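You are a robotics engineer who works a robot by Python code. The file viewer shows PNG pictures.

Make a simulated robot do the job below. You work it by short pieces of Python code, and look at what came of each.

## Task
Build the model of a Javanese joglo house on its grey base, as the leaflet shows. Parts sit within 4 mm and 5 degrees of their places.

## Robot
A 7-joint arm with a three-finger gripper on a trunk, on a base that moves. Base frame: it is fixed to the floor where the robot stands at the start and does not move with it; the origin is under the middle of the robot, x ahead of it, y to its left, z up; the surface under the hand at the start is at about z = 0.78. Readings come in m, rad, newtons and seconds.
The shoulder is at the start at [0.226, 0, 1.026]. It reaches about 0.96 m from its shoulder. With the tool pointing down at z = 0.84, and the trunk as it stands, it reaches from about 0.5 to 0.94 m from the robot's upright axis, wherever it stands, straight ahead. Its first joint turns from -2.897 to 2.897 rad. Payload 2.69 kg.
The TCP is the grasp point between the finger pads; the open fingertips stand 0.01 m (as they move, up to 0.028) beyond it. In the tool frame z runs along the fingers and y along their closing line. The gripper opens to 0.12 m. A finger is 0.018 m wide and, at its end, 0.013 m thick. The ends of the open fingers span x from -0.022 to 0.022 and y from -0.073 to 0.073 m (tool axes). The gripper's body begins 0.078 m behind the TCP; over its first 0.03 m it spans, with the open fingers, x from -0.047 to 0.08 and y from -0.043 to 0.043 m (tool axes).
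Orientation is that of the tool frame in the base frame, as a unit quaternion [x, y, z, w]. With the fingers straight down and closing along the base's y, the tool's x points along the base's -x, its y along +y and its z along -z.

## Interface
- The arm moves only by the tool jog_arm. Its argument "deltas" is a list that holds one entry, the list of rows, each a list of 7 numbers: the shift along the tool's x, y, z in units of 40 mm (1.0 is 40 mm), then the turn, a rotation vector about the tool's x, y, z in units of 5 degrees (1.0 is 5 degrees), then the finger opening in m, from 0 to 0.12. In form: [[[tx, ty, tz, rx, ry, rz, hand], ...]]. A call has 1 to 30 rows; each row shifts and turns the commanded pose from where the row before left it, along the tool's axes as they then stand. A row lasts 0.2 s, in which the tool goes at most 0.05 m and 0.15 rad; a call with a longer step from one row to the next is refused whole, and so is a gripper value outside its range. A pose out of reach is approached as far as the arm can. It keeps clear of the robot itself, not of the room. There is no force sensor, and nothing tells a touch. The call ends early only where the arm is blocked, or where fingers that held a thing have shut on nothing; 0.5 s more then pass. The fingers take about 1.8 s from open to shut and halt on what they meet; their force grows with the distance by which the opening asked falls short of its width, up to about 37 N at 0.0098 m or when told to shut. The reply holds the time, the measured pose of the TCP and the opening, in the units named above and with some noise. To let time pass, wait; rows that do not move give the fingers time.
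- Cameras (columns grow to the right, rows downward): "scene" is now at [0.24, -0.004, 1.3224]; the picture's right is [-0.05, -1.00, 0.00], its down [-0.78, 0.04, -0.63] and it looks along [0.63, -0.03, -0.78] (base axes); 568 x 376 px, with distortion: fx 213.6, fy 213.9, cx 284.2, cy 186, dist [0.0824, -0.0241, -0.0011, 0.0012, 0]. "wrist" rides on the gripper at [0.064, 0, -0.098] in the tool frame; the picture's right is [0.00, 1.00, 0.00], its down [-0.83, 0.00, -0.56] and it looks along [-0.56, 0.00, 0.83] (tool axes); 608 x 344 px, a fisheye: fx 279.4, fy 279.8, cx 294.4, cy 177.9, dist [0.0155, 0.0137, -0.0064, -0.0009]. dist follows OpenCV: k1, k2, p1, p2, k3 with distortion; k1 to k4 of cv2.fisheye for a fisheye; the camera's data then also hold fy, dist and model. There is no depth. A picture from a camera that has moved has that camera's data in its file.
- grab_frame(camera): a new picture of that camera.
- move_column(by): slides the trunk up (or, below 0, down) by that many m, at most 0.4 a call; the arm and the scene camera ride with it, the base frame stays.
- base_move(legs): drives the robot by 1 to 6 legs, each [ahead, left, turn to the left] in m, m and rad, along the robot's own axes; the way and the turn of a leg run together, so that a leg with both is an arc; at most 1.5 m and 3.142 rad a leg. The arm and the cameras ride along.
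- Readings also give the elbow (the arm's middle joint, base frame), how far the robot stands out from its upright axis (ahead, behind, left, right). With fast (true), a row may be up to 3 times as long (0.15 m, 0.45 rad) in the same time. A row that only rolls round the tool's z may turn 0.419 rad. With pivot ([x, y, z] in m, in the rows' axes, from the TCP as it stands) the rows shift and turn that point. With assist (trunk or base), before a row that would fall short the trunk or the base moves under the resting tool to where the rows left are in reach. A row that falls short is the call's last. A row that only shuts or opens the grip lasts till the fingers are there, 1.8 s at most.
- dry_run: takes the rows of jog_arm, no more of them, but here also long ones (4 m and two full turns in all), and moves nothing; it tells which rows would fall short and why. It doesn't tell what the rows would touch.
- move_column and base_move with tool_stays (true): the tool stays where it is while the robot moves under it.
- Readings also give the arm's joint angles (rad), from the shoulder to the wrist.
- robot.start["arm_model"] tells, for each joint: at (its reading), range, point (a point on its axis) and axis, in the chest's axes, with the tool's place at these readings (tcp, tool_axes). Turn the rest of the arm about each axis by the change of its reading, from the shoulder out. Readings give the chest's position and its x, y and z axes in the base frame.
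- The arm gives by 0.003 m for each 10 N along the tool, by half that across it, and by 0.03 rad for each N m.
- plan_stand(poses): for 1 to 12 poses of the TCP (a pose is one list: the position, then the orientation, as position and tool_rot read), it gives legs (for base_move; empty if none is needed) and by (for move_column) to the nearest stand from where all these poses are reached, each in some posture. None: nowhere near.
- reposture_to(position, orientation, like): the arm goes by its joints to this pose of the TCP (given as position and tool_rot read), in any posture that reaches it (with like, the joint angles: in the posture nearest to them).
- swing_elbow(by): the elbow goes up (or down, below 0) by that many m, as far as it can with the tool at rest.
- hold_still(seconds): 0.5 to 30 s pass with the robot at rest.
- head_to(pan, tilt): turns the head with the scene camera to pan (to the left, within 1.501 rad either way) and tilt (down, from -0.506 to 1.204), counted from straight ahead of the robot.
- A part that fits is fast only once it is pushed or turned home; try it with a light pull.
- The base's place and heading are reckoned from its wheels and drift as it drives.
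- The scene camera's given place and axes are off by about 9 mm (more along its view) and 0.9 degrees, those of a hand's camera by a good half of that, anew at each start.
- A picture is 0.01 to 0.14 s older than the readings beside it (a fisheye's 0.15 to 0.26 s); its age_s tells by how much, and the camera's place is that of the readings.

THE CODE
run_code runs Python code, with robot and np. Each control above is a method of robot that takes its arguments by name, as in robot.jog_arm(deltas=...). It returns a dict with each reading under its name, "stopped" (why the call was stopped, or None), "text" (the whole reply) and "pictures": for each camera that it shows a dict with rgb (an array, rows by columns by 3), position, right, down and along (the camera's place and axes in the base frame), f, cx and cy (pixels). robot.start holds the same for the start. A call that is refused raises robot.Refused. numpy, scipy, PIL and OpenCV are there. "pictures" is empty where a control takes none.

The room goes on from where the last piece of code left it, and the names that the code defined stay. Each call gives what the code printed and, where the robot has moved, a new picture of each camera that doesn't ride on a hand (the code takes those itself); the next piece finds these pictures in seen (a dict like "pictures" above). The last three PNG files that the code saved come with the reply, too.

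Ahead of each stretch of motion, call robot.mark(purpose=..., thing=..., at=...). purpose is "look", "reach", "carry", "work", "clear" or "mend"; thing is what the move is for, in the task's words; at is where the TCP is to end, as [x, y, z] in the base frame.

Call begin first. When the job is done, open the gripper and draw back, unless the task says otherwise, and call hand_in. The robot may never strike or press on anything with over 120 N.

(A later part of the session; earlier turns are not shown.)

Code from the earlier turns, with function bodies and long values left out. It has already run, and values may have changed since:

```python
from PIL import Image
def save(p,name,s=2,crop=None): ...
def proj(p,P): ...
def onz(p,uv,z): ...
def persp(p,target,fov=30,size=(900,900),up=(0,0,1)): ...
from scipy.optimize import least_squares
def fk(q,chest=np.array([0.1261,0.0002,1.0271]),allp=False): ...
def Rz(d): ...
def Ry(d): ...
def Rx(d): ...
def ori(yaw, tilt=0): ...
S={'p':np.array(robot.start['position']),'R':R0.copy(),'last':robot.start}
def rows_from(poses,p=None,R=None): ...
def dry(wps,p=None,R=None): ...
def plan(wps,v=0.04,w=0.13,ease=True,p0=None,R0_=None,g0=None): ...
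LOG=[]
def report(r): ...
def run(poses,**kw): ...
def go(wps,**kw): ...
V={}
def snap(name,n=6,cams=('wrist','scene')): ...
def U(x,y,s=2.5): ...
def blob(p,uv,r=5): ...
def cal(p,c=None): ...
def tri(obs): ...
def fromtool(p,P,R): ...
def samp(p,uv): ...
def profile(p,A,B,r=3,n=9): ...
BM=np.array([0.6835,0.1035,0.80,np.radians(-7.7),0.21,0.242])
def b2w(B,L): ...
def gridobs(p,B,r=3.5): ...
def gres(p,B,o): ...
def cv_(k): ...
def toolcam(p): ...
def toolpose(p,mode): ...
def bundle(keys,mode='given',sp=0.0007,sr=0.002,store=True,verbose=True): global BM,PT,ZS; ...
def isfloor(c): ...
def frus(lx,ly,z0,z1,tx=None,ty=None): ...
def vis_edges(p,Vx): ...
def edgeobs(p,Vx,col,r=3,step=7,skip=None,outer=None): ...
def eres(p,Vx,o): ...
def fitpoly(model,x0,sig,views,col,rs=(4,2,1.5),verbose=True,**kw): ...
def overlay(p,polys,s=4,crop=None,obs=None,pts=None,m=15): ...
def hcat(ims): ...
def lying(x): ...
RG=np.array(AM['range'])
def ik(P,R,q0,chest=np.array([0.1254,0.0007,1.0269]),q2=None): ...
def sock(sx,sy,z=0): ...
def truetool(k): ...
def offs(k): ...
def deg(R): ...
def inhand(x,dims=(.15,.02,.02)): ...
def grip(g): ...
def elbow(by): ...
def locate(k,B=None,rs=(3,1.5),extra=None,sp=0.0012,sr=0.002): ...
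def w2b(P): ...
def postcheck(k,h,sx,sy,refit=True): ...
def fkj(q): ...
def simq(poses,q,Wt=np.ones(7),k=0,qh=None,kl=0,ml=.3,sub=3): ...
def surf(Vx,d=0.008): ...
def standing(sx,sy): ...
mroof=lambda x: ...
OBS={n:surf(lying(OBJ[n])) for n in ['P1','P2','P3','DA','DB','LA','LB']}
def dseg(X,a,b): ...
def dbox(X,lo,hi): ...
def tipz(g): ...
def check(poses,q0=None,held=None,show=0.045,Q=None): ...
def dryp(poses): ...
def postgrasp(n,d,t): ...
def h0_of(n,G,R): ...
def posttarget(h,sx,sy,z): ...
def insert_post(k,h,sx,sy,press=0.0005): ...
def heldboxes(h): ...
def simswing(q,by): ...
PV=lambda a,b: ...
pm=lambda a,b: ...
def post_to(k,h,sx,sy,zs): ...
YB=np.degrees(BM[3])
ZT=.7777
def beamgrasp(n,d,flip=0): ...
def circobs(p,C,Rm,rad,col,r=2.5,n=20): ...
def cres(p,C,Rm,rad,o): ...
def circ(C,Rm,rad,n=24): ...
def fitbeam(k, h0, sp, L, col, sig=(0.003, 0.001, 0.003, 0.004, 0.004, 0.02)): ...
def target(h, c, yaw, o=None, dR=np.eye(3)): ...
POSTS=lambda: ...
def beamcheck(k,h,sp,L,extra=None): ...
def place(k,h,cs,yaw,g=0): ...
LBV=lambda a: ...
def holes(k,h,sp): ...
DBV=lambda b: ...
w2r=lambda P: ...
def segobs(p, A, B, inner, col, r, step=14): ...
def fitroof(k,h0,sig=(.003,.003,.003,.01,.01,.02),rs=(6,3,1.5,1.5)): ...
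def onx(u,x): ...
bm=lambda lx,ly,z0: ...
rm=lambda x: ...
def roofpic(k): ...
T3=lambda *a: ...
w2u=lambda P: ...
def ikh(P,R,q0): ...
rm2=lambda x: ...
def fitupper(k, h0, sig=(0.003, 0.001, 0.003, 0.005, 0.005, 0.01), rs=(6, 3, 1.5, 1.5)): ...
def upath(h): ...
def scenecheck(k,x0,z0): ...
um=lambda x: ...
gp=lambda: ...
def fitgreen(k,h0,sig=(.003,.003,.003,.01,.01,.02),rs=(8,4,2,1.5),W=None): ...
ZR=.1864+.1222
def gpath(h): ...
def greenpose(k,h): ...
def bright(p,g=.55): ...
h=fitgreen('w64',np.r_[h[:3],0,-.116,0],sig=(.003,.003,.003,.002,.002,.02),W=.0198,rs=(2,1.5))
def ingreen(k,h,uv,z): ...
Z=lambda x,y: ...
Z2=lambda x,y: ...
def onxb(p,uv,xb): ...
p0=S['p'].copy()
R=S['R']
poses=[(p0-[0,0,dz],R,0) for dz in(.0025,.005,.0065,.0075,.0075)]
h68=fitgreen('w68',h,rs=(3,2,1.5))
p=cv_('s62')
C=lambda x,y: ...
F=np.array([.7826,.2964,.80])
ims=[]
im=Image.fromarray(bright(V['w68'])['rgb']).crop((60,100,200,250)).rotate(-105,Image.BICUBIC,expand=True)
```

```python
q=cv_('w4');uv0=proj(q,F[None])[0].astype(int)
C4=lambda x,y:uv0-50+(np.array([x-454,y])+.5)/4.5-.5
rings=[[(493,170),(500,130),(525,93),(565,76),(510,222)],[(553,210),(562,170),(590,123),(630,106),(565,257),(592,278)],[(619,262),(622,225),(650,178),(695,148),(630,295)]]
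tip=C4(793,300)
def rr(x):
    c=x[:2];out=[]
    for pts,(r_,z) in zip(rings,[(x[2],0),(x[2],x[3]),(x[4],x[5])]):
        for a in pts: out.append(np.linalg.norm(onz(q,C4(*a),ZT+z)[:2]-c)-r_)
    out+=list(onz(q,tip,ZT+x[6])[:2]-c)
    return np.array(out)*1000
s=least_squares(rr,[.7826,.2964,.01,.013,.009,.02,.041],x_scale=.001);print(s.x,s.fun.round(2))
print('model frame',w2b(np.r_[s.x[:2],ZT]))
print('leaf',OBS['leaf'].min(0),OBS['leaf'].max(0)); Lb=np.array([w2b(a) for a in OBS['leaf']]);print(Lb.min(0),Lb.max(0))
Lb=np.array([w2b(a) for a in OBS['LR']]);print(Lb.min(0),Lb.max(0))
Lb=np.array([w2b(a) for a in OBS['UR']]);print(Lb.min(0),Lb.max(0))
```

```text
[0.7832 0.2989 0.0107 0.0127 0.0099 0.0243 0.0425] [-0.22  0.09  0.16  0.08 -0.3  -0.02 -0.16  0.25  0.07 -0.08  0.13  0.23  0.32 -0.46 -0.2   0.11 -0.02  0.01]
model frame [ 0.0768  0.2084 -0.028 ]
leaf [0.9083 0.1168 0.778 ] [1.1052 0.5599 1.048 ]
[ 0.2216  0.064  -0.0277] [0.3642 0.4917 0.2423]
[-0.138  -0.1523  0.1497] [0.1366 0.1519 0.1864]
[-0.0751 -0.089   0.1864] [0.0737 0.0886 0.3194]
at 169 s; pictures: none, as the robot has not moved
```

```python
for P,R,r in LOG[-10:]:
    print(w2b(P).round(3),'z',(Rz(YB).T@R[:,2]).round(2),'x',(Rz(YB).T@R[:,0]).round(2),r['gripper_width'],np.round(r['joint angles'],2))
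print(RG.T)
F0=np.array([.7829,.2976,ZT])
def gpose(yaw,tilt,gap=.0015):
    R=ori(YB+yaw,tilt);t=np.radians(abs(tilt))
    zt=gap+.022*np.sin(t)   # height of the middle of the fingertip line
    # finial axis passes the tool axis at height zc
    zc=(zt+.0127)/2
    return F0+[0,0,zc]-R[:,2]*(.0275-(zc-zt)/np.cos(t)),R
fin=OBS.pop('fin')
for yaw,tilt in[(90,25),(45,15),(20,0),(0,0),(-30,-10),(-45,-10),(-60,-10),(-90,-8)]:
    G,R=gpose(yaw,tilt);print('---',yaw,tilt)
    wps=[(S['p']+[0,0,.035],S['R'],.036),(b2w(BM,[0,.16,.37]),ori(YB+(90*2+yaw)/3,(tilt+13)/3),.04),(G+Rz(YB)@[0,.06,.12],R,.04),(G,R,.04)]
    ps=plan(wps);Q=simq(ps,S['last']['joint angles']);check(ps[-1:],Q=Q[-1:],show=.06)
OBS['fin']=fin
save(hcat([bright(V[k])['rgb'][:220,:300] for k in['s58','s59','s60']]),'a.png',2)
```

```text
[0.001 0.003 0.338] z [-0.01 -0.15 -0.99] x [ 0.   -0.99  0.15] 0.0261 [-1.1   2.03  1.13  1.4   0.99  2.    1.13]
[-0.     0.004  0.328] z [-0.01 -0.15 -0.99] x [ 0.01 -0.99  0.15] 0.0261 [-1.11  2.01  1.13  1.43  0.99  1.98  1.12]
[0.001 0.005 0.322] z [-0.01 -0.15 -0.99] x [ 0.01 -0.99  0.15] 0.0261 [-1.11  2.01  1.13  1.44  1.    1.98  1.13]
[0.001 0.004 0.326] z [-0.01 -0.15 -0.99] x [ 0.01 -0.99  0.15] 0.0417 [-1.11  2.01  1.13  1.44  1.    1.98  1.13]
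[-0.094  0.219  0.055] z [ 0.13 -0.07 -0.99] x [0.97 0.19 0.12] 0.0357 [-1.66  1.75  1.55  1.76  1.32  1.43 -0.14]
[-0.089  0.206  0.006] z [ 0.13 -0.07 -0.99] x [0.97 0.19 0.12] 0.0206 [-1.65  1.7   1.62  1.8   1.39  1.36 -0.18]
[-0.     0.014  0.357] z [-0.   -0.11 -0.99] x [-0.   -0.99  0.11] 0.0206 [-1.13  2.14  1.21  1.36  0.93  1.95  1.22]
[-0.     0.017  0.356] z [-0.   -0.11 -0.99] x [-0.   -0.99  0.11] 0.0206 [-1.13  2.13  1.21  1.36  0.93  1.96  1.23]
[0.    0.016 0.348] z [-0.   -0.11 -0.99] x [-0.   -0.99  0.11] 0.0206 [-1.14  2.13  1.21  1.38  0.94  1.94  1.22]
[0.    0.016 0.34 ] z [-0.   -0.11 -0.99] x [-0.   -0.99  0.11] 0.0206 [-1.15  2.11  1.21  1.4   0.94  1.93  1.22]
[[-2.8623 -1.1519 -2.5656  0.0349 -2.8623 -2.0071 -3.002 ]
 [ 2.8623  2.1642  2.5656  2.5656  2.8623  2.0071  3.002 ]]
--- 90 25
1 rows; qend [-0.47  1.58  1.53 -0.29  1.33  1.9   2.43] margin [ 2.39  0.59  1.04 -0.33  1.53  0.11  0.58] elbow [0.563 0.133 1.031]
    {'table-fing': (0.003, 0), 'NR-upper': (0.038, 0), 'NR-elbow': (0.023, 0), 'NR-fore': (0.048, 0), 'NL-upper': (0.02, 0), 'NL-elbow': (0.005, 0), 'NL-fore': (-0.009, 0), 'beamN-upper': (0.011, 0), 'beamN-elbow': (-0.004, 0), 'beamN-fore': (0.002, 0), 'beamR-upper': (0.027, 0), 'beamR-elbow': (0.012, 0), 'beamR-fore': (0.037, 0), 'beamL-upper': (0.009, 0), 'beamL-elbow': (-0.006, 0), 'beamL-fore': (-0.012, 0), 'LR-upper': (-0.014, 0), 'LR-elbow': (-0.029, 0), 'LR-fore': (-0.021, 0), 'LR-cam': (0.025, 0), 'UR-upper': (-0.012, 0), 'UR-elbow': (-0.027, 0), 'UR-fore': (-0.028, 0)}
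--- 45 15
1 rows; qend [-0.35  1.53  1.91 -0.34  1.24  1.9   3.16] margin [ 2.52  0.63  0.66 -0.37  1.62  0.1  -0.16] elbow [0.575 0.091 1.001]
    {'base-fing': (0.05, 0), 'table-fing': (0.004, 0), 'NR-upper': (-0.01, 0), 'NR-elbow': (-0.025, 0), 'NR-fore': (-0.0, 0), 'FL-fore': (0.021, 0), 'NL-upper': (0.032, 0), 'NL-elbow': (0.017, 0), 'NL-fore': (-0.033, 0), 'beamF-fore': (0.016, 0), 'beamF-cam': (0.052, 0), 'beamN-upper': (-0.023, 0), 'beamN-elbow': (-0.038, 0), 'beamN-fore': (-0.019, 0), 'beamR-upper': (-0.024, 0), 'beamR-elbow': (-0.039, 0), 'beamR-fore': (-0.014, 0), 'beamL-upper': (0.021, 0), 'beamL-elbow': (0.006, 0), 'beamL-fore': (-0.027, 0), 'LR-upper': (-0.049, 0), 'LR-elbow': (-0.064, 0), 'LR-fore': (-0.043, 0), 'LR-wrist': (0.036, 0), 'LR-body': (0.021, 0), 'LR-cam': (0.001, 0), 'UR-upper': (-0.042, 0), 'UR-elbow': (-0.057, 0), 'UR-fore': (-0.058, 0)}
--- 20 0
1 rows; qend [-1.09  1.67  1.67  1.21  1.44  1.51  2.82] margin [1.77 0.49 0.89 1.18 1.42 0.5  0.18] elbow [0.422 0.303 1.06 ]
    {'base-fing': (0.042, 0), 'table-fing': (0.003, 0), 'beamF-wrist': (0.059, 0), 'beamF-body': (0.051, 0), 'LR-fore': (0.043, 0), 'LR-wrist': (0.005, 0), 'LR-body': (0.009, 0), 'LR-cam': (0.0, 0)}
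--- 0 0
1 rows; qend [-1.1   1.59  1.55  1.21  1.56  1.59  3.16] margin [ 1.77  0.58  1.02  1.18  1.3   0.41 -0.16] elbow [0.421 0.305 1.033]
    {'base-fing': (0.046, 0), 'table-fing': (0.003, 0), 'beamF-wrist': (0.059, 0), 'LR-fore': (0.036, 0), 'LR-wrist': (0.005, 0), 'LR-body': (0.014, 0), 'LR-cam': (0.03, 0)}
--- -30 -10
1 rows; qend [-1.2   1.48  1.41  1.31  1.61  1.56  3.71] margin [ 1.66  0.69  1.16  1.26  1.25  0.45 -0.7 ] elbow [0.388 0.322 0.999]
    {'base-fing': (0.046, 0), 'table-fing': (0.003, 0), 'LR-fore': (0.033, 0), 'LR-wrist': (0.02, 0), 'LR-body': (0.008, 0)}
--- -45 -10
1 rows; qend [-1.17  1.46  1.38  1.25  1.6   1.6   4.  ] margin [ 1.69  0.7   1.19  1.21  1.26  0.4  -1.  ] elbow [0.397 0.317 0.995]
    {'base-fing': (0.049, 0), 'table-fing': (0.004, 0), 'LR-fore': (0.032, 0), 'LR-wrist': (0.026, 0), 'LR-body': (0.011, 0)}
--- -60 -10
1 rows; qend [-1.14  1.46  1.36  1.18  1.59  1.65  4.29] margin [ 1.73  0.7   1.2   1.14  1.27  0.36 -1.29] elbow [0.408 0.311 0.995]
    {'base-fing': (0.054, 0), 'table-fing': (0.003, 0), 'LR-fore': (0.03, 0), 'LR-wrist': (0.03, 0), 'LR-body': (0.017, 0)}
--- -90 -8
1 rows; qend [-1.07  1.49  1.39  1.08  1.58  1.71  4.83] margin [ 1.8   0.67  1.17  1.05  1.28  0.3  -1.83] elbow [0.43  0.299 1.005]
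    {'table-fing': (0.003, 0), 'LR-fore': (0.026, 0), 'LR-wrist': (0.028, 0), 'LR-body': (0.031, 0)}
at 169 s; pictures: a.png
```

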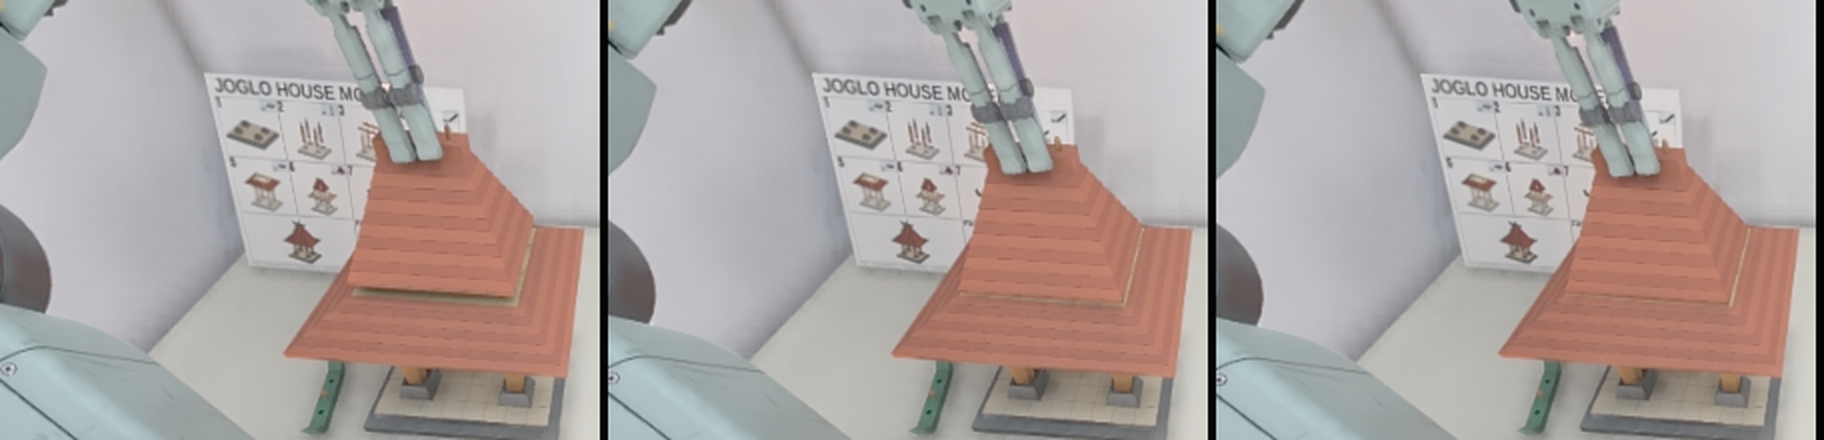

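```python
fin=OBS.pop('fin');tab=OBS.pop('table')
qg=np.array([-1.3,1.67,1.6,1.25,1.44,1.5,0.])
for yaw,tilt in[(90,15),(120,15),(140,15),(150,12),(160,12),(170,10),(180,0),(225,-10),(240,-10),(255,-8),(270,-6),(270,-8),(270,-10),(285,-8),(285,-10),(300,-10)]:
    G,R=gpose(yaw,tilt);print('---',yaw,tilt)
    q=qg.copy();q[6]=np.radians(180-yaw)
    Q=simq([(G,R,.04)]*4,q);check([(G,R,.04)],Q=Q[-1:],show=.045)
OBS['fin']=fin;OBS['table']=tab
for k in ['s61','s62','s64','s55','s54']: print(k,w2b(V[k]['cp']).round(3))
save(hcat([bright(V[k])['rgb'][:260,:300] for k in['s61','s62']]),'a.png',3)
```

```text
--- 90 15
1 rows; qend [-1.04  1.59  1.57  0.95  1.3   1.64  1.79] margin [1.82 0.57 0.99 0.91 1.56 0.37 1.21] elbow [0.437 0.294 1.034]
    {'LR-cam': (0.002, 0)}
--- 120 15
1 rows; qend [-1.17  1.57  1.54  1.15  1.33  1.5   1.21] margin [1.69 0.59 1.02 1.12 1.53 0.5  1.8 ] elbow [0.398 0.318 1.029]
    {'LR-wrist': (0.042, 0), 'LR-body': (0.029, 0), 'LR-cam': (0.0, 0)}
--- 140 15
1 rows; qend [-1.24  1.57  1.54  1.29  1.39  1.41  0.8 ] margin [1.62 0.59 1.02 1.25 1.47 0.59 2.2 ] elbow [0.377 0.329 1.029]
    {'LR-wrist': (0.033, 0), 'LR-body': (0.018, 0), 'LR-cam': (0.004, 0)}
--- 150 12
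1 rows; qend [-1.23  1.6   1.57  1.32  1.43  1.4   0.58] margin [1.63 0.57 1.   1.24 1.43 0.6  2.42] elbow [0.379 0.328 1.037]
    {'LR-wrist': (0.023, 0), 'LR-body': (0.01, 0), 'LR-cam': (0.005, 0)}
--- 160 12
1 rows; qend [-1.25  1.6   1.58  1.37  1.46  1.38  0.37] margin [1.61 0.56 0.99 1.2  1.4  0.63 2.63] elbow [0.374 0.33  1.039]
    {'LR-wrist': (0.017, 0), 'LR-body': (0.009, 0), 'LR-cam': (0.011, 0)}
--- 170 10
1 rows; qend [-1.23  1.62  1.6   1.38  1.49  1.38  0.17] margin [1.63 0.54 0.97 1.19 1.38 0.62 2.83] elbow [0.379 0.328 1.045]
    {'LR-wrist': (0.011, 0), 'LR-body': (0.008, 0), 'LR-cam': (0.019, 0)}
--- 180 0
1 rows; qend [-1.1   1.65  1.65  1.21  1.47  1.53  0.02] margin [1.77 0.51 0.92 1.18 1.4  0.48 2.98] elbow [0.421 0.304 1.054]
    {'LR-fore': (0.043, 0), 'LR-wrist': (0.005, 0), 'LR-body': (0.014, 0), 'LR-cam': (0.03, 0)}
--- 225 -10
1 rows; qend [-0.96  1.63  1.65  0.92  1.37  1.69 -0.61] margin [1.9  0.53 0.92 0.89 1.49 0.32 2.39] elbow [0.46  0.275 1.047]
    {'LR-fore': (0.039, 0), 'LR-wrist': (0.026, 0), 'LR-body': (0.011, 0)}
--- 240 -10
1 rows; qend [-0.99  1.63  1.63  0.95  1.36  1.67 -0.87] margin [1.87 0.54 0.94 0.91 1.5  0.34 2.13] elbow [0.452 0.282 1.045]
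    {'LR-fore': (0.041, 0), 'LR-wrist': (0.03, 0), 'LR-body': (0.017, 0)}
--- 255 -8
1 rows; qend [-1.04  1.62  1.62  1.04  1.37  1.61 -1.17] margin [1.82 0.54 0.95 1.01 1.49 0.39 1.83] elbow [0.437 0.294 1.045]
    {'LR-wrist': (0.028, 0), 'LR-body': (0.021, 0)}
--- 270 -6
1 rows; qend [-1.08  1.63  1.62  1.12  1.4   1.57 -1.47] margin [1.78 0.54 0.95 1.08 1.47 0.44 1.53] elbow [0.426 0.301 1.046]
    {'LR-wrist': (0.023, 0), 'LR-body': (0.026, 0)}
--- 270 -8
1 rows; qend [-1.08  1.62  1.61  1.08  1.37  1.58 -1.44] margin [1.79 0.55 0.96 1.05 1.49 0.43 1.56] elbow [0.428 0.3   1.043]
    {'LR-wrist': (0.028, 0), 'LR-body': (0.031, 0)}
--- 270 -10
1 rows; qend [-1.07  1.61  1.6   1.05  1.35  1.6  -1.41] margin [1.79 0.55 0.97 1.01 1.51 0.41 1.59] elbow [0.43  0.299 1.041]
    {'LR-wrist': (0.034, 0), 'LR-body': (0.037, 0)}
--- 285 -8
1 rows; qend [-1.11  1.61  1.6   1.13  1.38  1.55 -1.72] margin [1.75 0.55 0.97 1.1  1.48 0.46 1.28] elbow [0.418 0.307 1.042]
    {'LR-wrist': (0.028, 0), 'LR-body': (0.021, 0)}
--- 285 -10
1 rows; qend [-1.11  1.61  1.58  1.11  1.36  1.55 -1.7 ] margin [1.75 0.56 0.98 1.08 1.5  0.45 1.31] elbow [0.417 0.307 1.039]
    {'LR-wrist': (0.033, 0), 'LR-body': (0.026, 0)}
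--- 300 -10
1 rows; qend [-1.15  1.6   1.58  1.18  1.38  1.51 -1.98] margin [1.71 0.56 0.99 1.14 1.48 0.5  1.02] elbow [0.405 0.314 1.038]
    {'LR-wrist': (0.03, 0), 'LR-body': (0.017, 0)}
s61 [0.001 0.004 0.326]
s62 [-0.094  0.219  0.055]
s64 [-0.     0.014  0.357]
s55 [-0.024 -0.47   0.169]
s54 [-0.003 -0.019  0.271]
at 169 s; pictures: a.png
```

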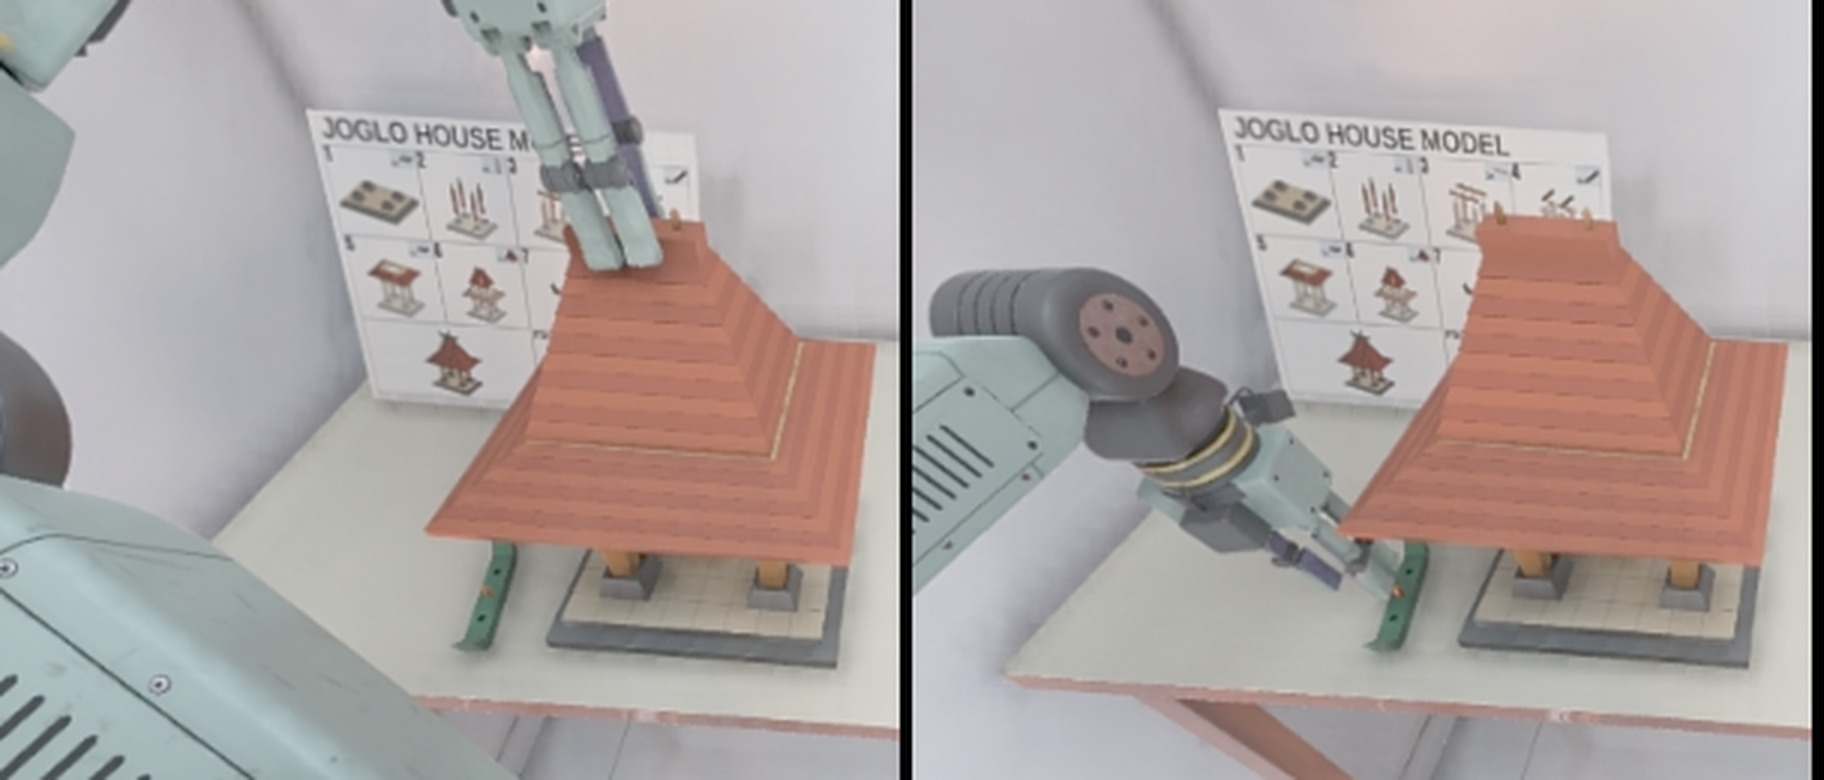

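```python
def boxv(lo,hi):
    lo,hi=np.array(lo),np.array(hi);return frus(hi[0]-lo[0],hi[1]-lo[1],lo[2],hi[2])+[(hi[0]+lo[0])/2,(hi[1]+lo[1])/2,0]
sc=[]
for k in V:
    if k[0]=='s' and 'tR' in V[k]:
        q=cv_(k);c=V[k]['tp']-V[k]['tR'][:,2]*.14;d=(c-q['position']);d/=np.linalg.norm(d);uv=proj(q,c[None])[0]
        if 20<uv[1]<350: sc.append((round(abs(d@V[k]['tR'][:,0]),2),k,uv.round(0)))
print(sorted(sc,key=lambda a:a[0])[:10])
ims=[]
for k in ['s62']+[a[1] for a in sorted(sc,key=lambda a:a[0])[:5:2]]:
    P,R=V[k]['tp'],V[k]['tR']
    polys=[boxv((-.047,-.043,-.17),(.047,.043,-.078))@R.T+P]
    ims.append(overlay(bright(cv_(k)),polys,4,m=25))
save(hcat(ims),'a.png',1)
```

```text
[(np.float64(0.24), 's40', array([ 43., 107.])), (np.float64(0.3), 's29', array([223.,  42.])), (np.float64(0.3), 's30', array([226.,  56.])), (np.float64(0.31), 's27', array([220.,  30.])), (np.float64(0.31), 's28', array([222.,  35.])), (np.float64(0.38), 's33', array([201.,  56.])), (np.float64(0.38), 's34', array([200.,  59.])), (np.float64(0.38), 's35', array([205.,  81.])), (np.float64(0.55), 's6', array([201., 128.])), (np.float64(0.55), 's7', array([202., 128.]))]
at 169 s; pictures: none, as the robot has not moved
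```

```python
print([i.shape for i in ims])
save(hcat(ims[:2]),'d.png',1.4);save(hcat(ims[2:]),'e.png',1.4)
```

```text
[(472, 588, 3), (464, 480, 3), (480, 460, 3), (424, 492, 3)]
at 169 s; pictures: d.png, e.png
```

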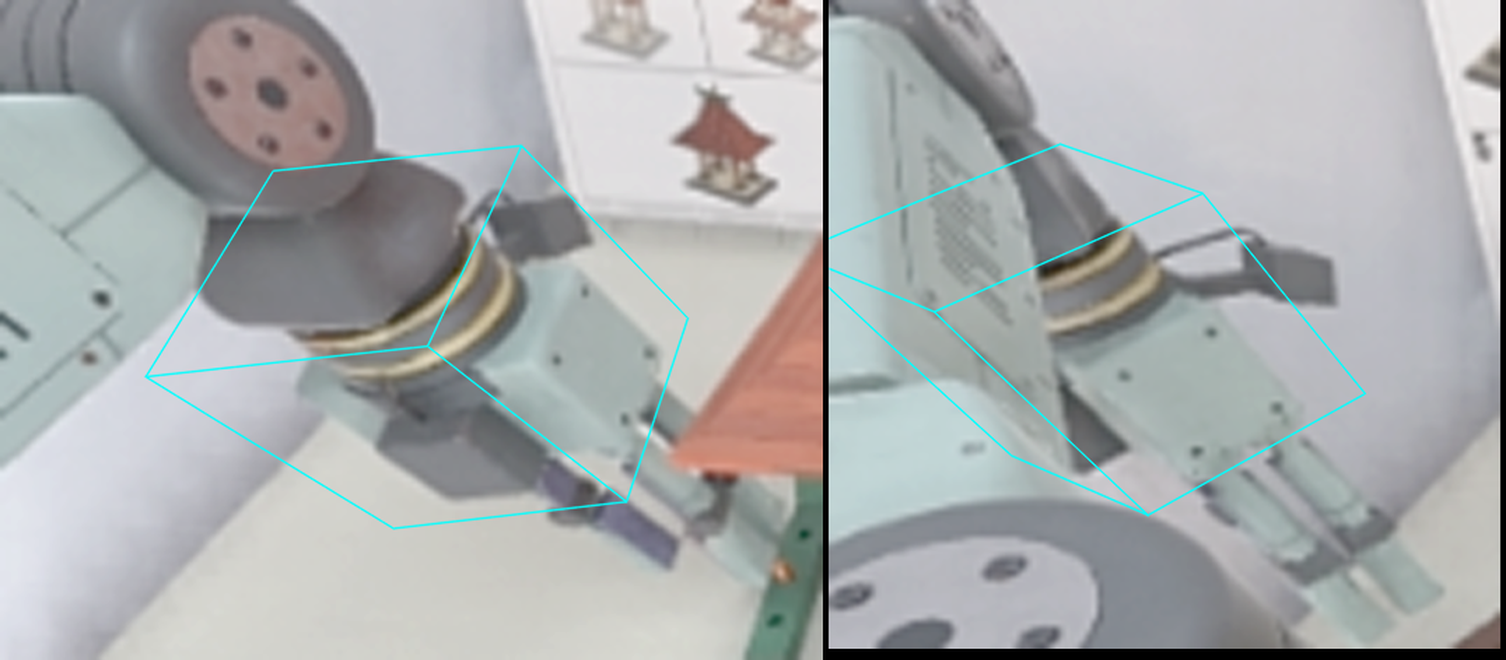

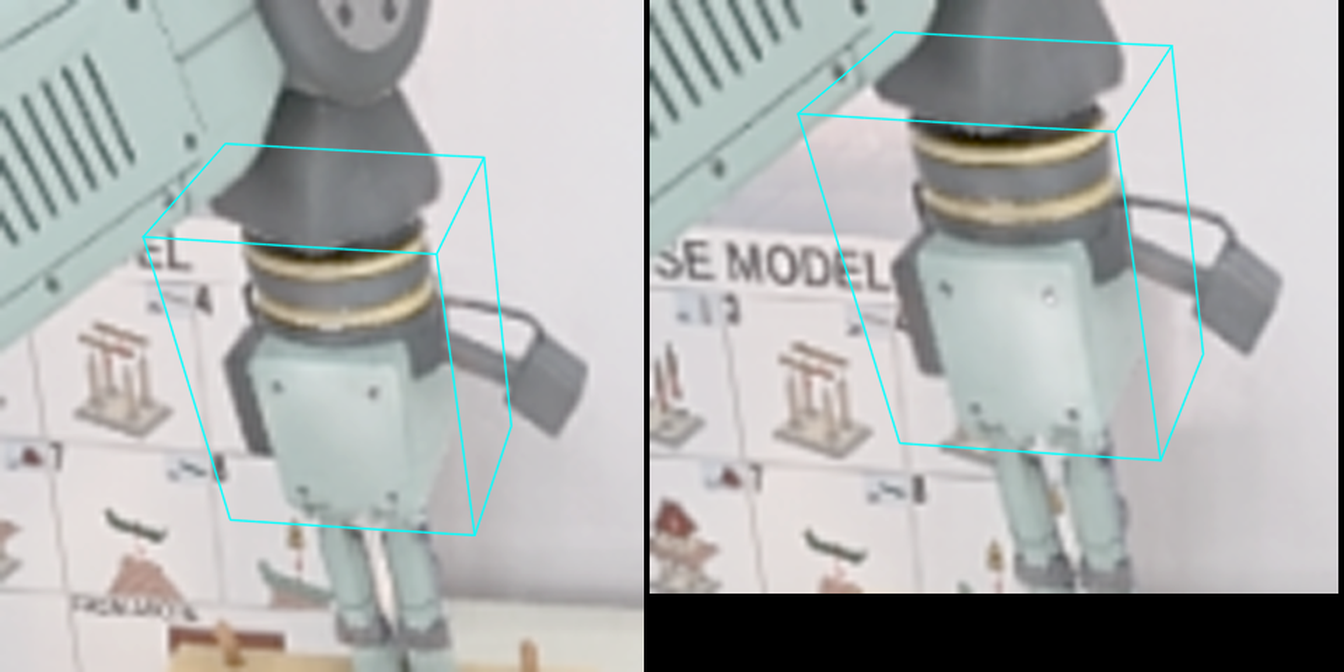

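```python
PIN=b2w(BM,[-.0013,.0008,ZR+.012])
print(PIN)
for tilt in(0,4,7):
  for yaw in(90,120,150,180):
    if tilt==0 and yaw!=180: continue
    R=ori(YB+yaw,tilt);lo,hi=1.15,1.22
    for i in range(6):
        z=(lo+hi)/2;P=PIN-R[:,2]*.023;P[2]=z
        t=dry([(np.r_[P[:2],1.15],R,0),(P,R,0)])['text']
        if t=='every row is in reach': lo=z
        else: hi=z;tt=t
    print(tilt,yaw,round(lo,4))
print(tt)
```

```text
[0.6776 0.1038 1.1263]
0 180 1.1784
4 90 1.185
4 120 1.1981
4 150 1.2025
4 180 1.2003
7 90 1.1905
7 120 1.2113
7 150 1.2189
7 180 1.2167
would fall short: row 2 (row 2: joint 2, 6 at its end (1 is at the shoulder); short by 0.004 m and 0.0 rad; no clear posture reaches the last pose from here; it does with the base 0.071 m ahead and 0.071 to the left; it does with the tool turned by [0.262, -0.035, 0.035] rad about the base axes; with assist the robot looks for a place from which the rows are in reach)
at 169 s; pictures: scene
```

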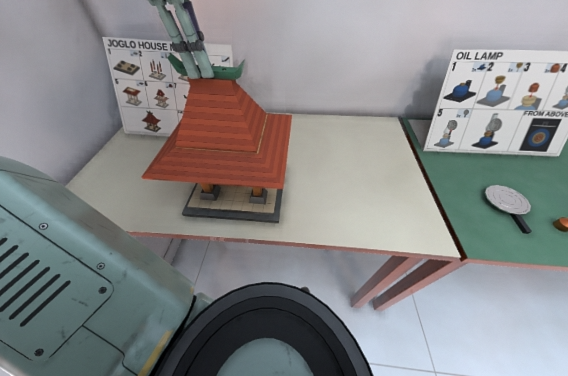

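```python
RF=Rz(YB)@Rx(-2)@Rz(-YB)@ori(YB+180,3)
print((Rz(YB).T@RF).round(3))
GF=F0+[0,0,.0035]-RF[:,2]*.0275
R1=ori(YB+90,11)
RFa=Rz(YB)@Rx(-5)@Rz(-YB)@ori(YB+178,4)
p0=S['p'].copy()
OBS['ridge']=np.array([b2w(BM,[-.0013+x,y,ZR+.012+max(0,abs(y)-.05)*.9]) for x in(-.01,0,.01) for y in np.linspace(-.067,.067,41)]+[PIN+[0,0,.0115]])
rel=[(p0+[0,0,.001],S['R'],.024),(p0+[0,0,.0015],S['R'],.038),(p0+[0,0,.0015],S['R'],.038)]
out=[(p0+[0,.002,.032],R1,.04,.02),(b2w(BM,[-.001,.10,.378]),ori(YB+95,11),.04),(b2w(BM,[.02,.22,.30]),ori(YB+150,6),.04),(b2w(BM,[.05,.245,.17]),RFa,.04),(GF+Rz(YB)@[-.002,.008,.05],RF,.04,.03)]
ps=plan(out,p0=rel[-1][0],g0=.038)
check(rel+ps,show=.05);check(ps[4:],show=.03);dryp(rel+ps)
```

```text
[[ 0.999 -0.     0.052]
 [ 0.002 -0.999 -0.035]
 [ 0.052  0.035 -0.998]]
23 rows; qend [-1.13  1.79  1.71  1.21  1.28  1.47  0.08] margin [ 1.69  0.01  0.86  0.93  1.59 -0.04  1.62] elbow [0.408 0.304 1.102]
    {'LR-wrist': (0.026, 22), 'LR-body': (0.023, 22), 'LR-cam': (0.043, 22), 'LR-fing': (0.03, 22), 'UR-fing': (0.003, 0), 'fin-fing': (0.015, 22), 'ridge-fing': (0.001, 0)}
16 rows; qend [-1.13  1.79  1.71  1.21  1.28  1.47  0.08] margin [ 1.69  0.02  0.86  0.93  1.59 -0.04  1.68] elbow [0.408 0.304 1.101]
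    {'LR-wrist': (0.026, 15), 'LR-body': (0.023, 15), 'fin-fing': (0.015, 15)}
would fall short: row 7 (row 7: joint 2, 6 at its end (1 is at the shoulder); short by 0.013 m and 0.017 rad; another posture of the arm reaches the last pose; with assist the robot looks for a place from which the rows are in reach)
at 169 s; pictures: scene
```

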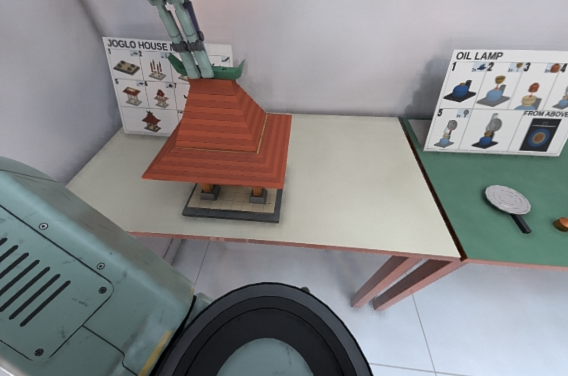

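```python
def lean(R,fx,fy): return Rz(YB)@Ry(-fx)@Rx(-fy)@Rz(-YB)@R   # fx: wrist toward the robot, fy: wrist to the left
out=[(p0+[0,.002,.030],lean(ori(YB+90,7),2,0),.04,.02),(b2w(BM,[-.002,.10,.376]),lean(ori(YB+100,4),10,0),.04),(b2w(BM,[.02,.22,.30]),lean(ori(YB+150),11,2),.04),(b2w(BM,[.05,.245,.17]),lean(ori(YB+178),6,4),.04),(GF+Rz(YB)@[-.002,.008,.05],RF,.04,.03)]
ps=plan(out,p0=rel[-1][0],g0=.038)
check(rel+ps,show=.05);check(ps[2:],show=.03);dryp(rel+ps)
```

```text
23 rows; qend [-1.13  1.74  1.63  1.21  1.36  1.53  0.07] margin [1.6  0.04 0.94 1.06 1.51 0.04 1.77] elbow [0.408 0.307 1.085]
    {'LR-wrist': (0.026, 22), 'LR-body': (0.023, 22), 'LR-cam': (0.043, 22), 'LR-fing': (0.03, 22), 'UR-fing': (0.003, 0), 'fin-fing': (0.015, 22), 'ridge-fing': (0.001, 0)}
18 rows; qend [-1.13  1.74  1.63  1.21  1.35  1.53  0.07] margin [1.6  0.04 0.94 1.06 1.51 0.08 1.77] elbow [0.408 0.307 1.085]
    {'LR-wrist': (0.026, 17), 'LR-body': (0.023, 17), 'fin-fing': (0.015, 17), 'ridge-fing': (0.012, 0)}
every row is in reach
at 169 s; pictures: scene
```

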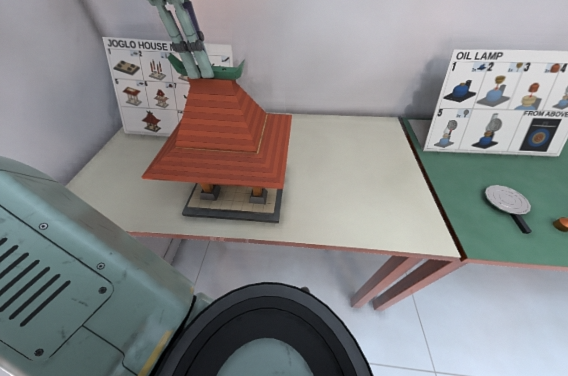

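```python
robot.mark(purpose='clear',thing='green ridge',at=list(rel[-1][0]))
r=run(rel);snap('69')
if not r['stopped'] and r['gripper_width']>.032:
    robot.mark(purpose='reach',thing='gold finial',at=list(GF))
    r=run(ps+[ps[-1]]);snap('70')
    save(bright(V['w70']),'a.png',2.5);save(bright(V['s70']),'b.png',5,(40,20,320,240))
```

```text
t 170.2 stopped None pos [0.6798 0.1215 1.1471] err mm [-1.2765  2.8092 -0.3211] rot err deg [ 0.08  0.07 -0.6 ] grip 0.0385
   q [-1.148, 2.114, 1.208, 1.395, 0.939, 1.937, 1.223] elbow [0.3833, 0.2603, 1.2253] chest [0.1267, 0.0012, 1.0262] base [-0.0, 0.0012, -0.001]
t 174.6 stopped None pos [0.7833 0.3087 0.8593] err mm [2.5896 1.7572 0.6544] rot err deg [ 0.14 -0.03 -0.38] grip 0.0385
   q [-1.129, 1.726, 1.609, 1.196, 1.375, 1.543, 0.08] elbow [0.4109, 0.3058, 1.0794] chest [0.1267, 0.0012, 1.0257] base [-0.0, 0.0012, -0.001]
at 175 s; pictures: scene, a.png, b.png
```

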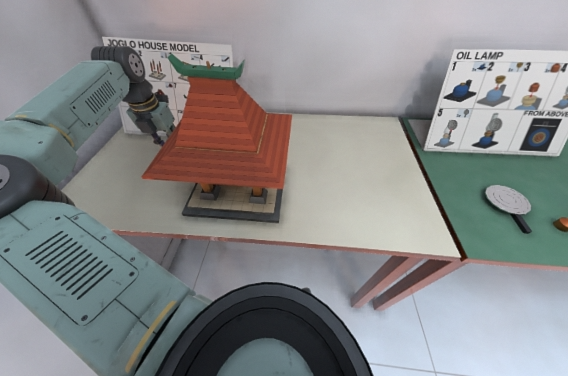

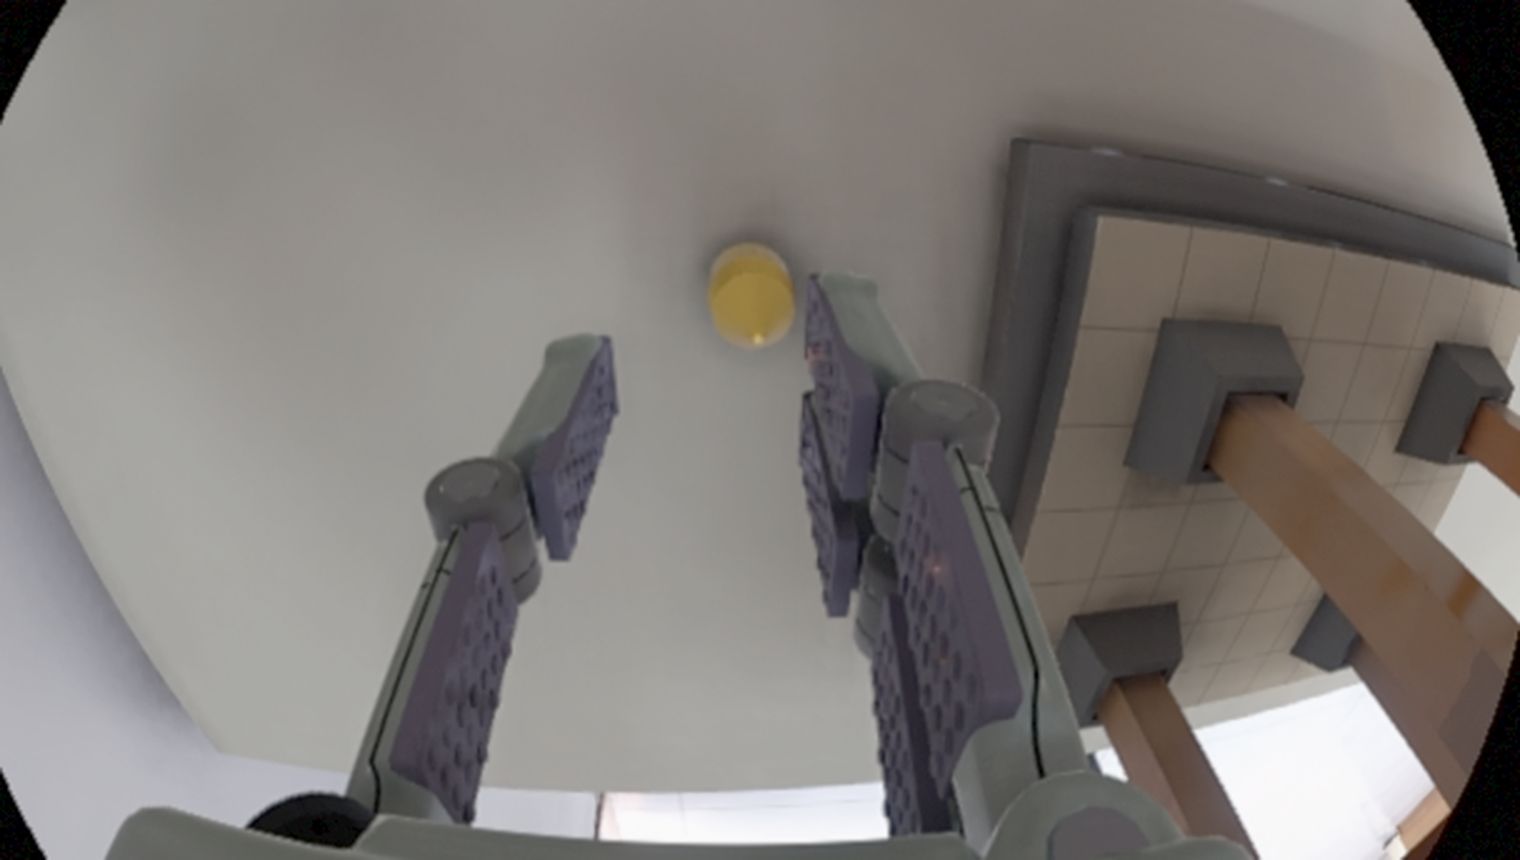

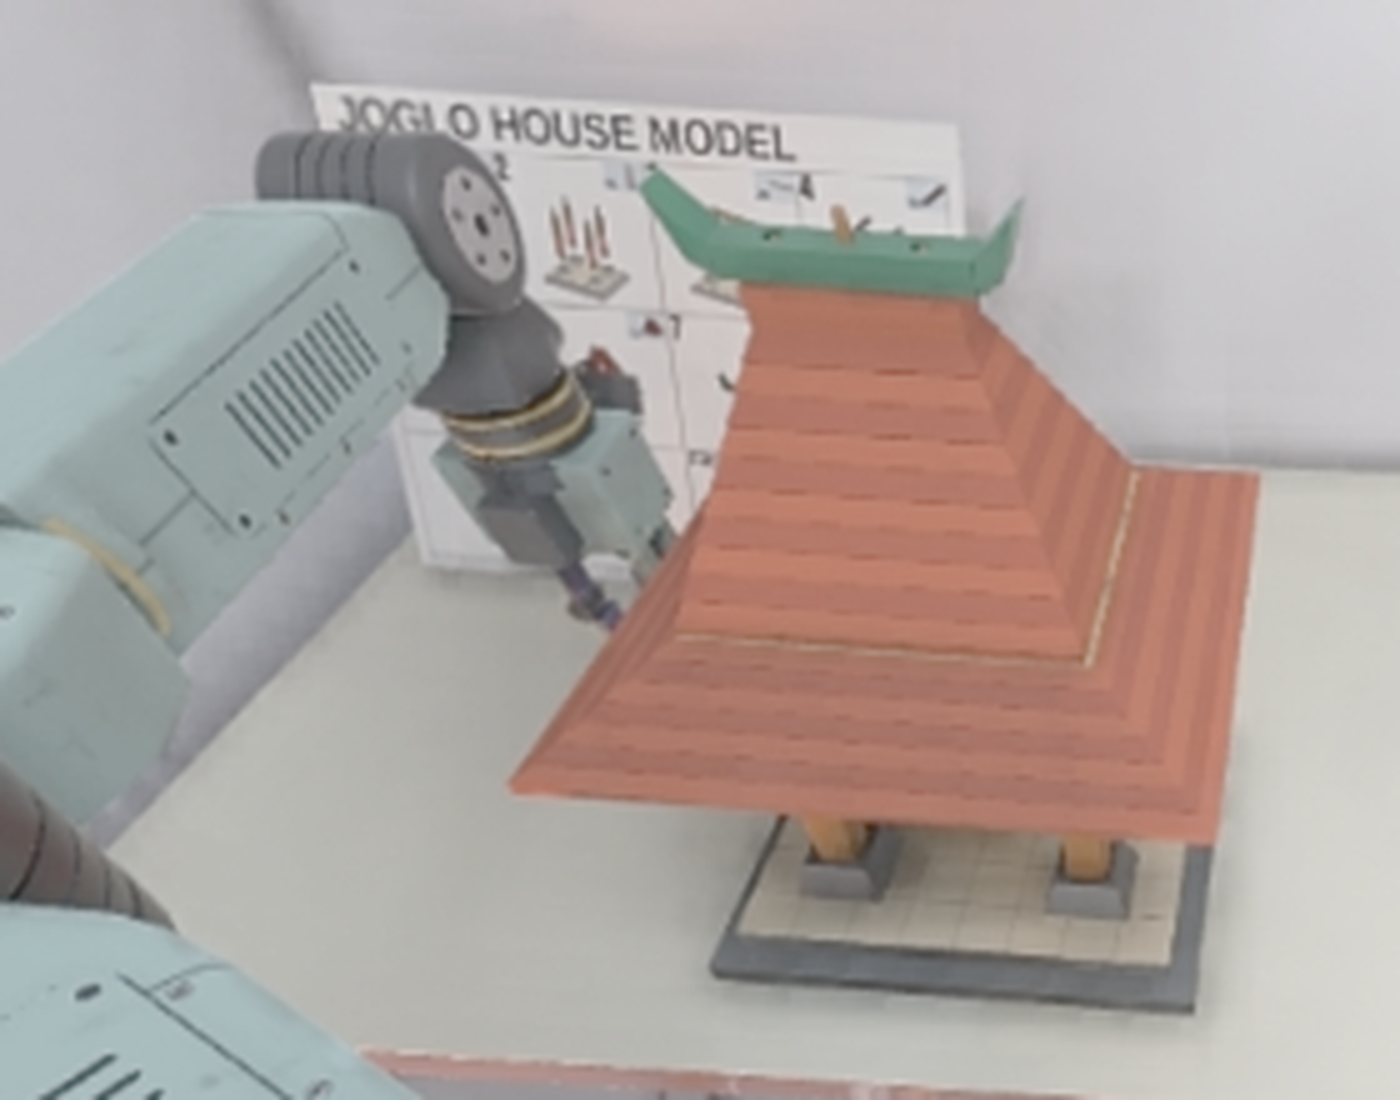

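```python
locate('w70')
q=cv_('w70')
save(bright(q),'a.png',14,(270,88,330,148))
print(onz(q,U(757.5,339),ZT+.0415), onz(q,U(757.5,339),ZT+.040))
def finrings(c,Rm=np.eye(3),D=(.0105,.013,.0095,.024,.0415)):
    return [circ(c+Rm[:,2]*z,Rm,r_,40) for r_,z in[(D[0],0),(D[0],D[1]),(D[2],D[3]),(.0008,D[4])]]
c=onz(q,U(757.5,339),ZT+.0415)-[0,0,.0415]
save(overlay(q,[],14,crop=(270,88,330,148),pts=np.vstack(finrings(c))),'b.png',1)
```

```text
w70 n 24 [3, 0, 0, 0] d [-0.1  0.9 -1.4 -1.2  0.9  0.3] med 0.23 offs [0.2909 2.1267 2.1392] [ 0.1   0.04 -0.44]
[0.7827 0.2968 0.8192] [0.782  0.2968 0.8177]
at 175 s; pictures: a.png, b.png
```

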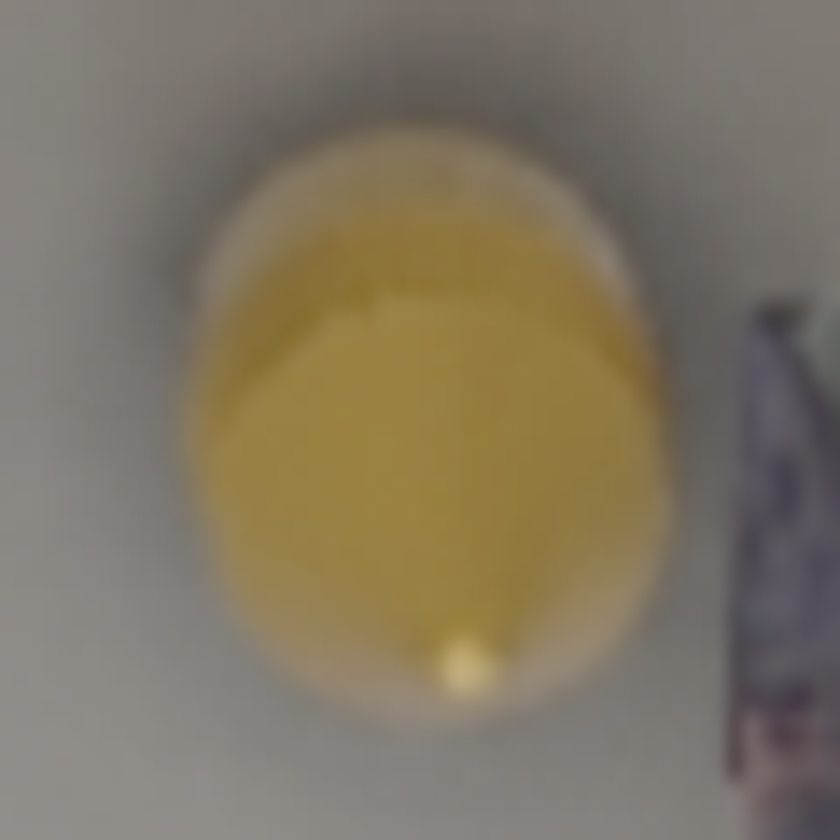

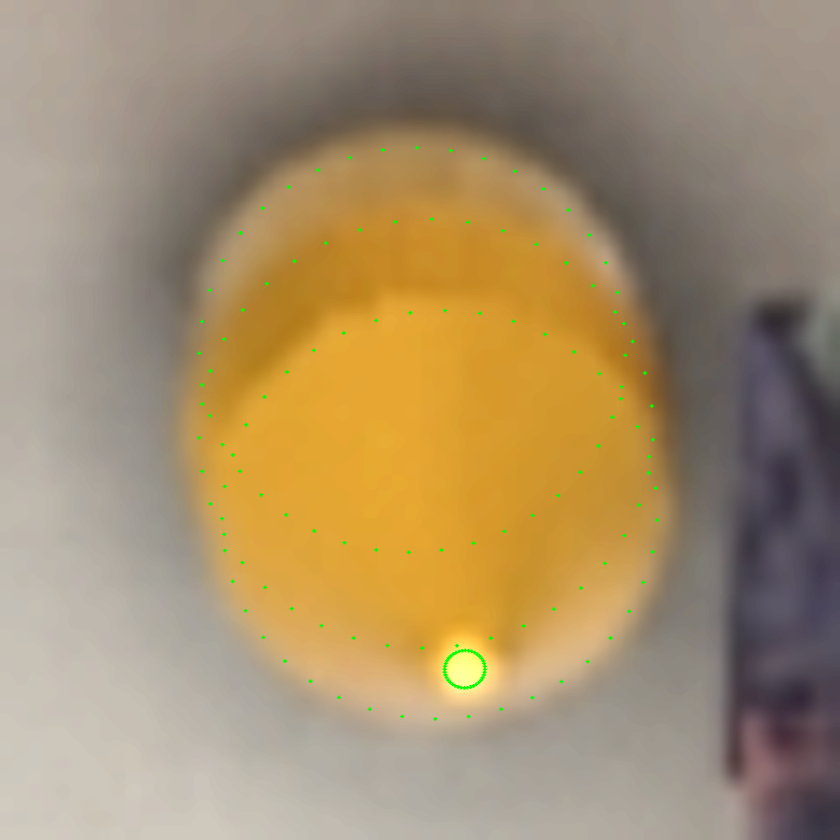

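```python
F0=np.array([.7830,.2969,ZT]);GF=F0+[0,0,.0035]-RF[:,2]*.0275
T=GF-[.0006,.0018,.0007]
ps=plan([(T+Rz(YB)@[-.0005,.001,.025],RF,.04,.018),(T,RF,.04,.012)])
check(ps,show=.03);dryp(ps)
robot.mark(purpose='reach',thing='gold finial',at=list(T))
r=run(ps+[ps[-1]]);snap('71')
save(bright(V['w71']),'a.png',2.5)
FD=(.011,.013,.010,.024,.0415)
locate('w71')
save(overlay(cv_('w71'),[],8,crop=(230,95,340,195),pts=np.vstack(finrings(F0,D=FD))),'b.png',1)
save(bright(V['s71']),'c.png',5,(40,20,320,240))
```

```text
5 rows; qend [-1.14  1.66  1.65  1.25  1.42  1.47  0.03] margin [1.72 0.45 0.91 1.19 1.44 0.48 2.95] elbow [0.409 0.311 1.057]
    {'LR-wrist': (0.009, 4), 'LR-body': (0.014, 3), 'fin-fing': (0.007, 0), 'table-fing': (0.003, 4)}
every row is in reach
t 175.9 stopped None pos [0.7814 0.2977 0.8103] err mm [0.2956 1.4548 2.3544] rot err deg [ 0.25 -0.15 -0.49] grip 0.0385
   q [-1.133, 1.663, 1.655, 1.244, 1.422, 1.47, 0.04] elbow [0.4095, 0.3071, 1.0584] chest [0.1262, 0.001, 1.0259] base [-0.0, 0.0012, -0.001]
w71 n 19 [3, 0, 0, 0] d [ 0.7 -0.2 -0.1 -0.9  1.3  1.8] med 0.17 offs [0.3905 0.5687 0.3705] [ 0.11 -0.08 -0.44]
at 176 s; pictures: scene, a.png, b.png, c.png
```

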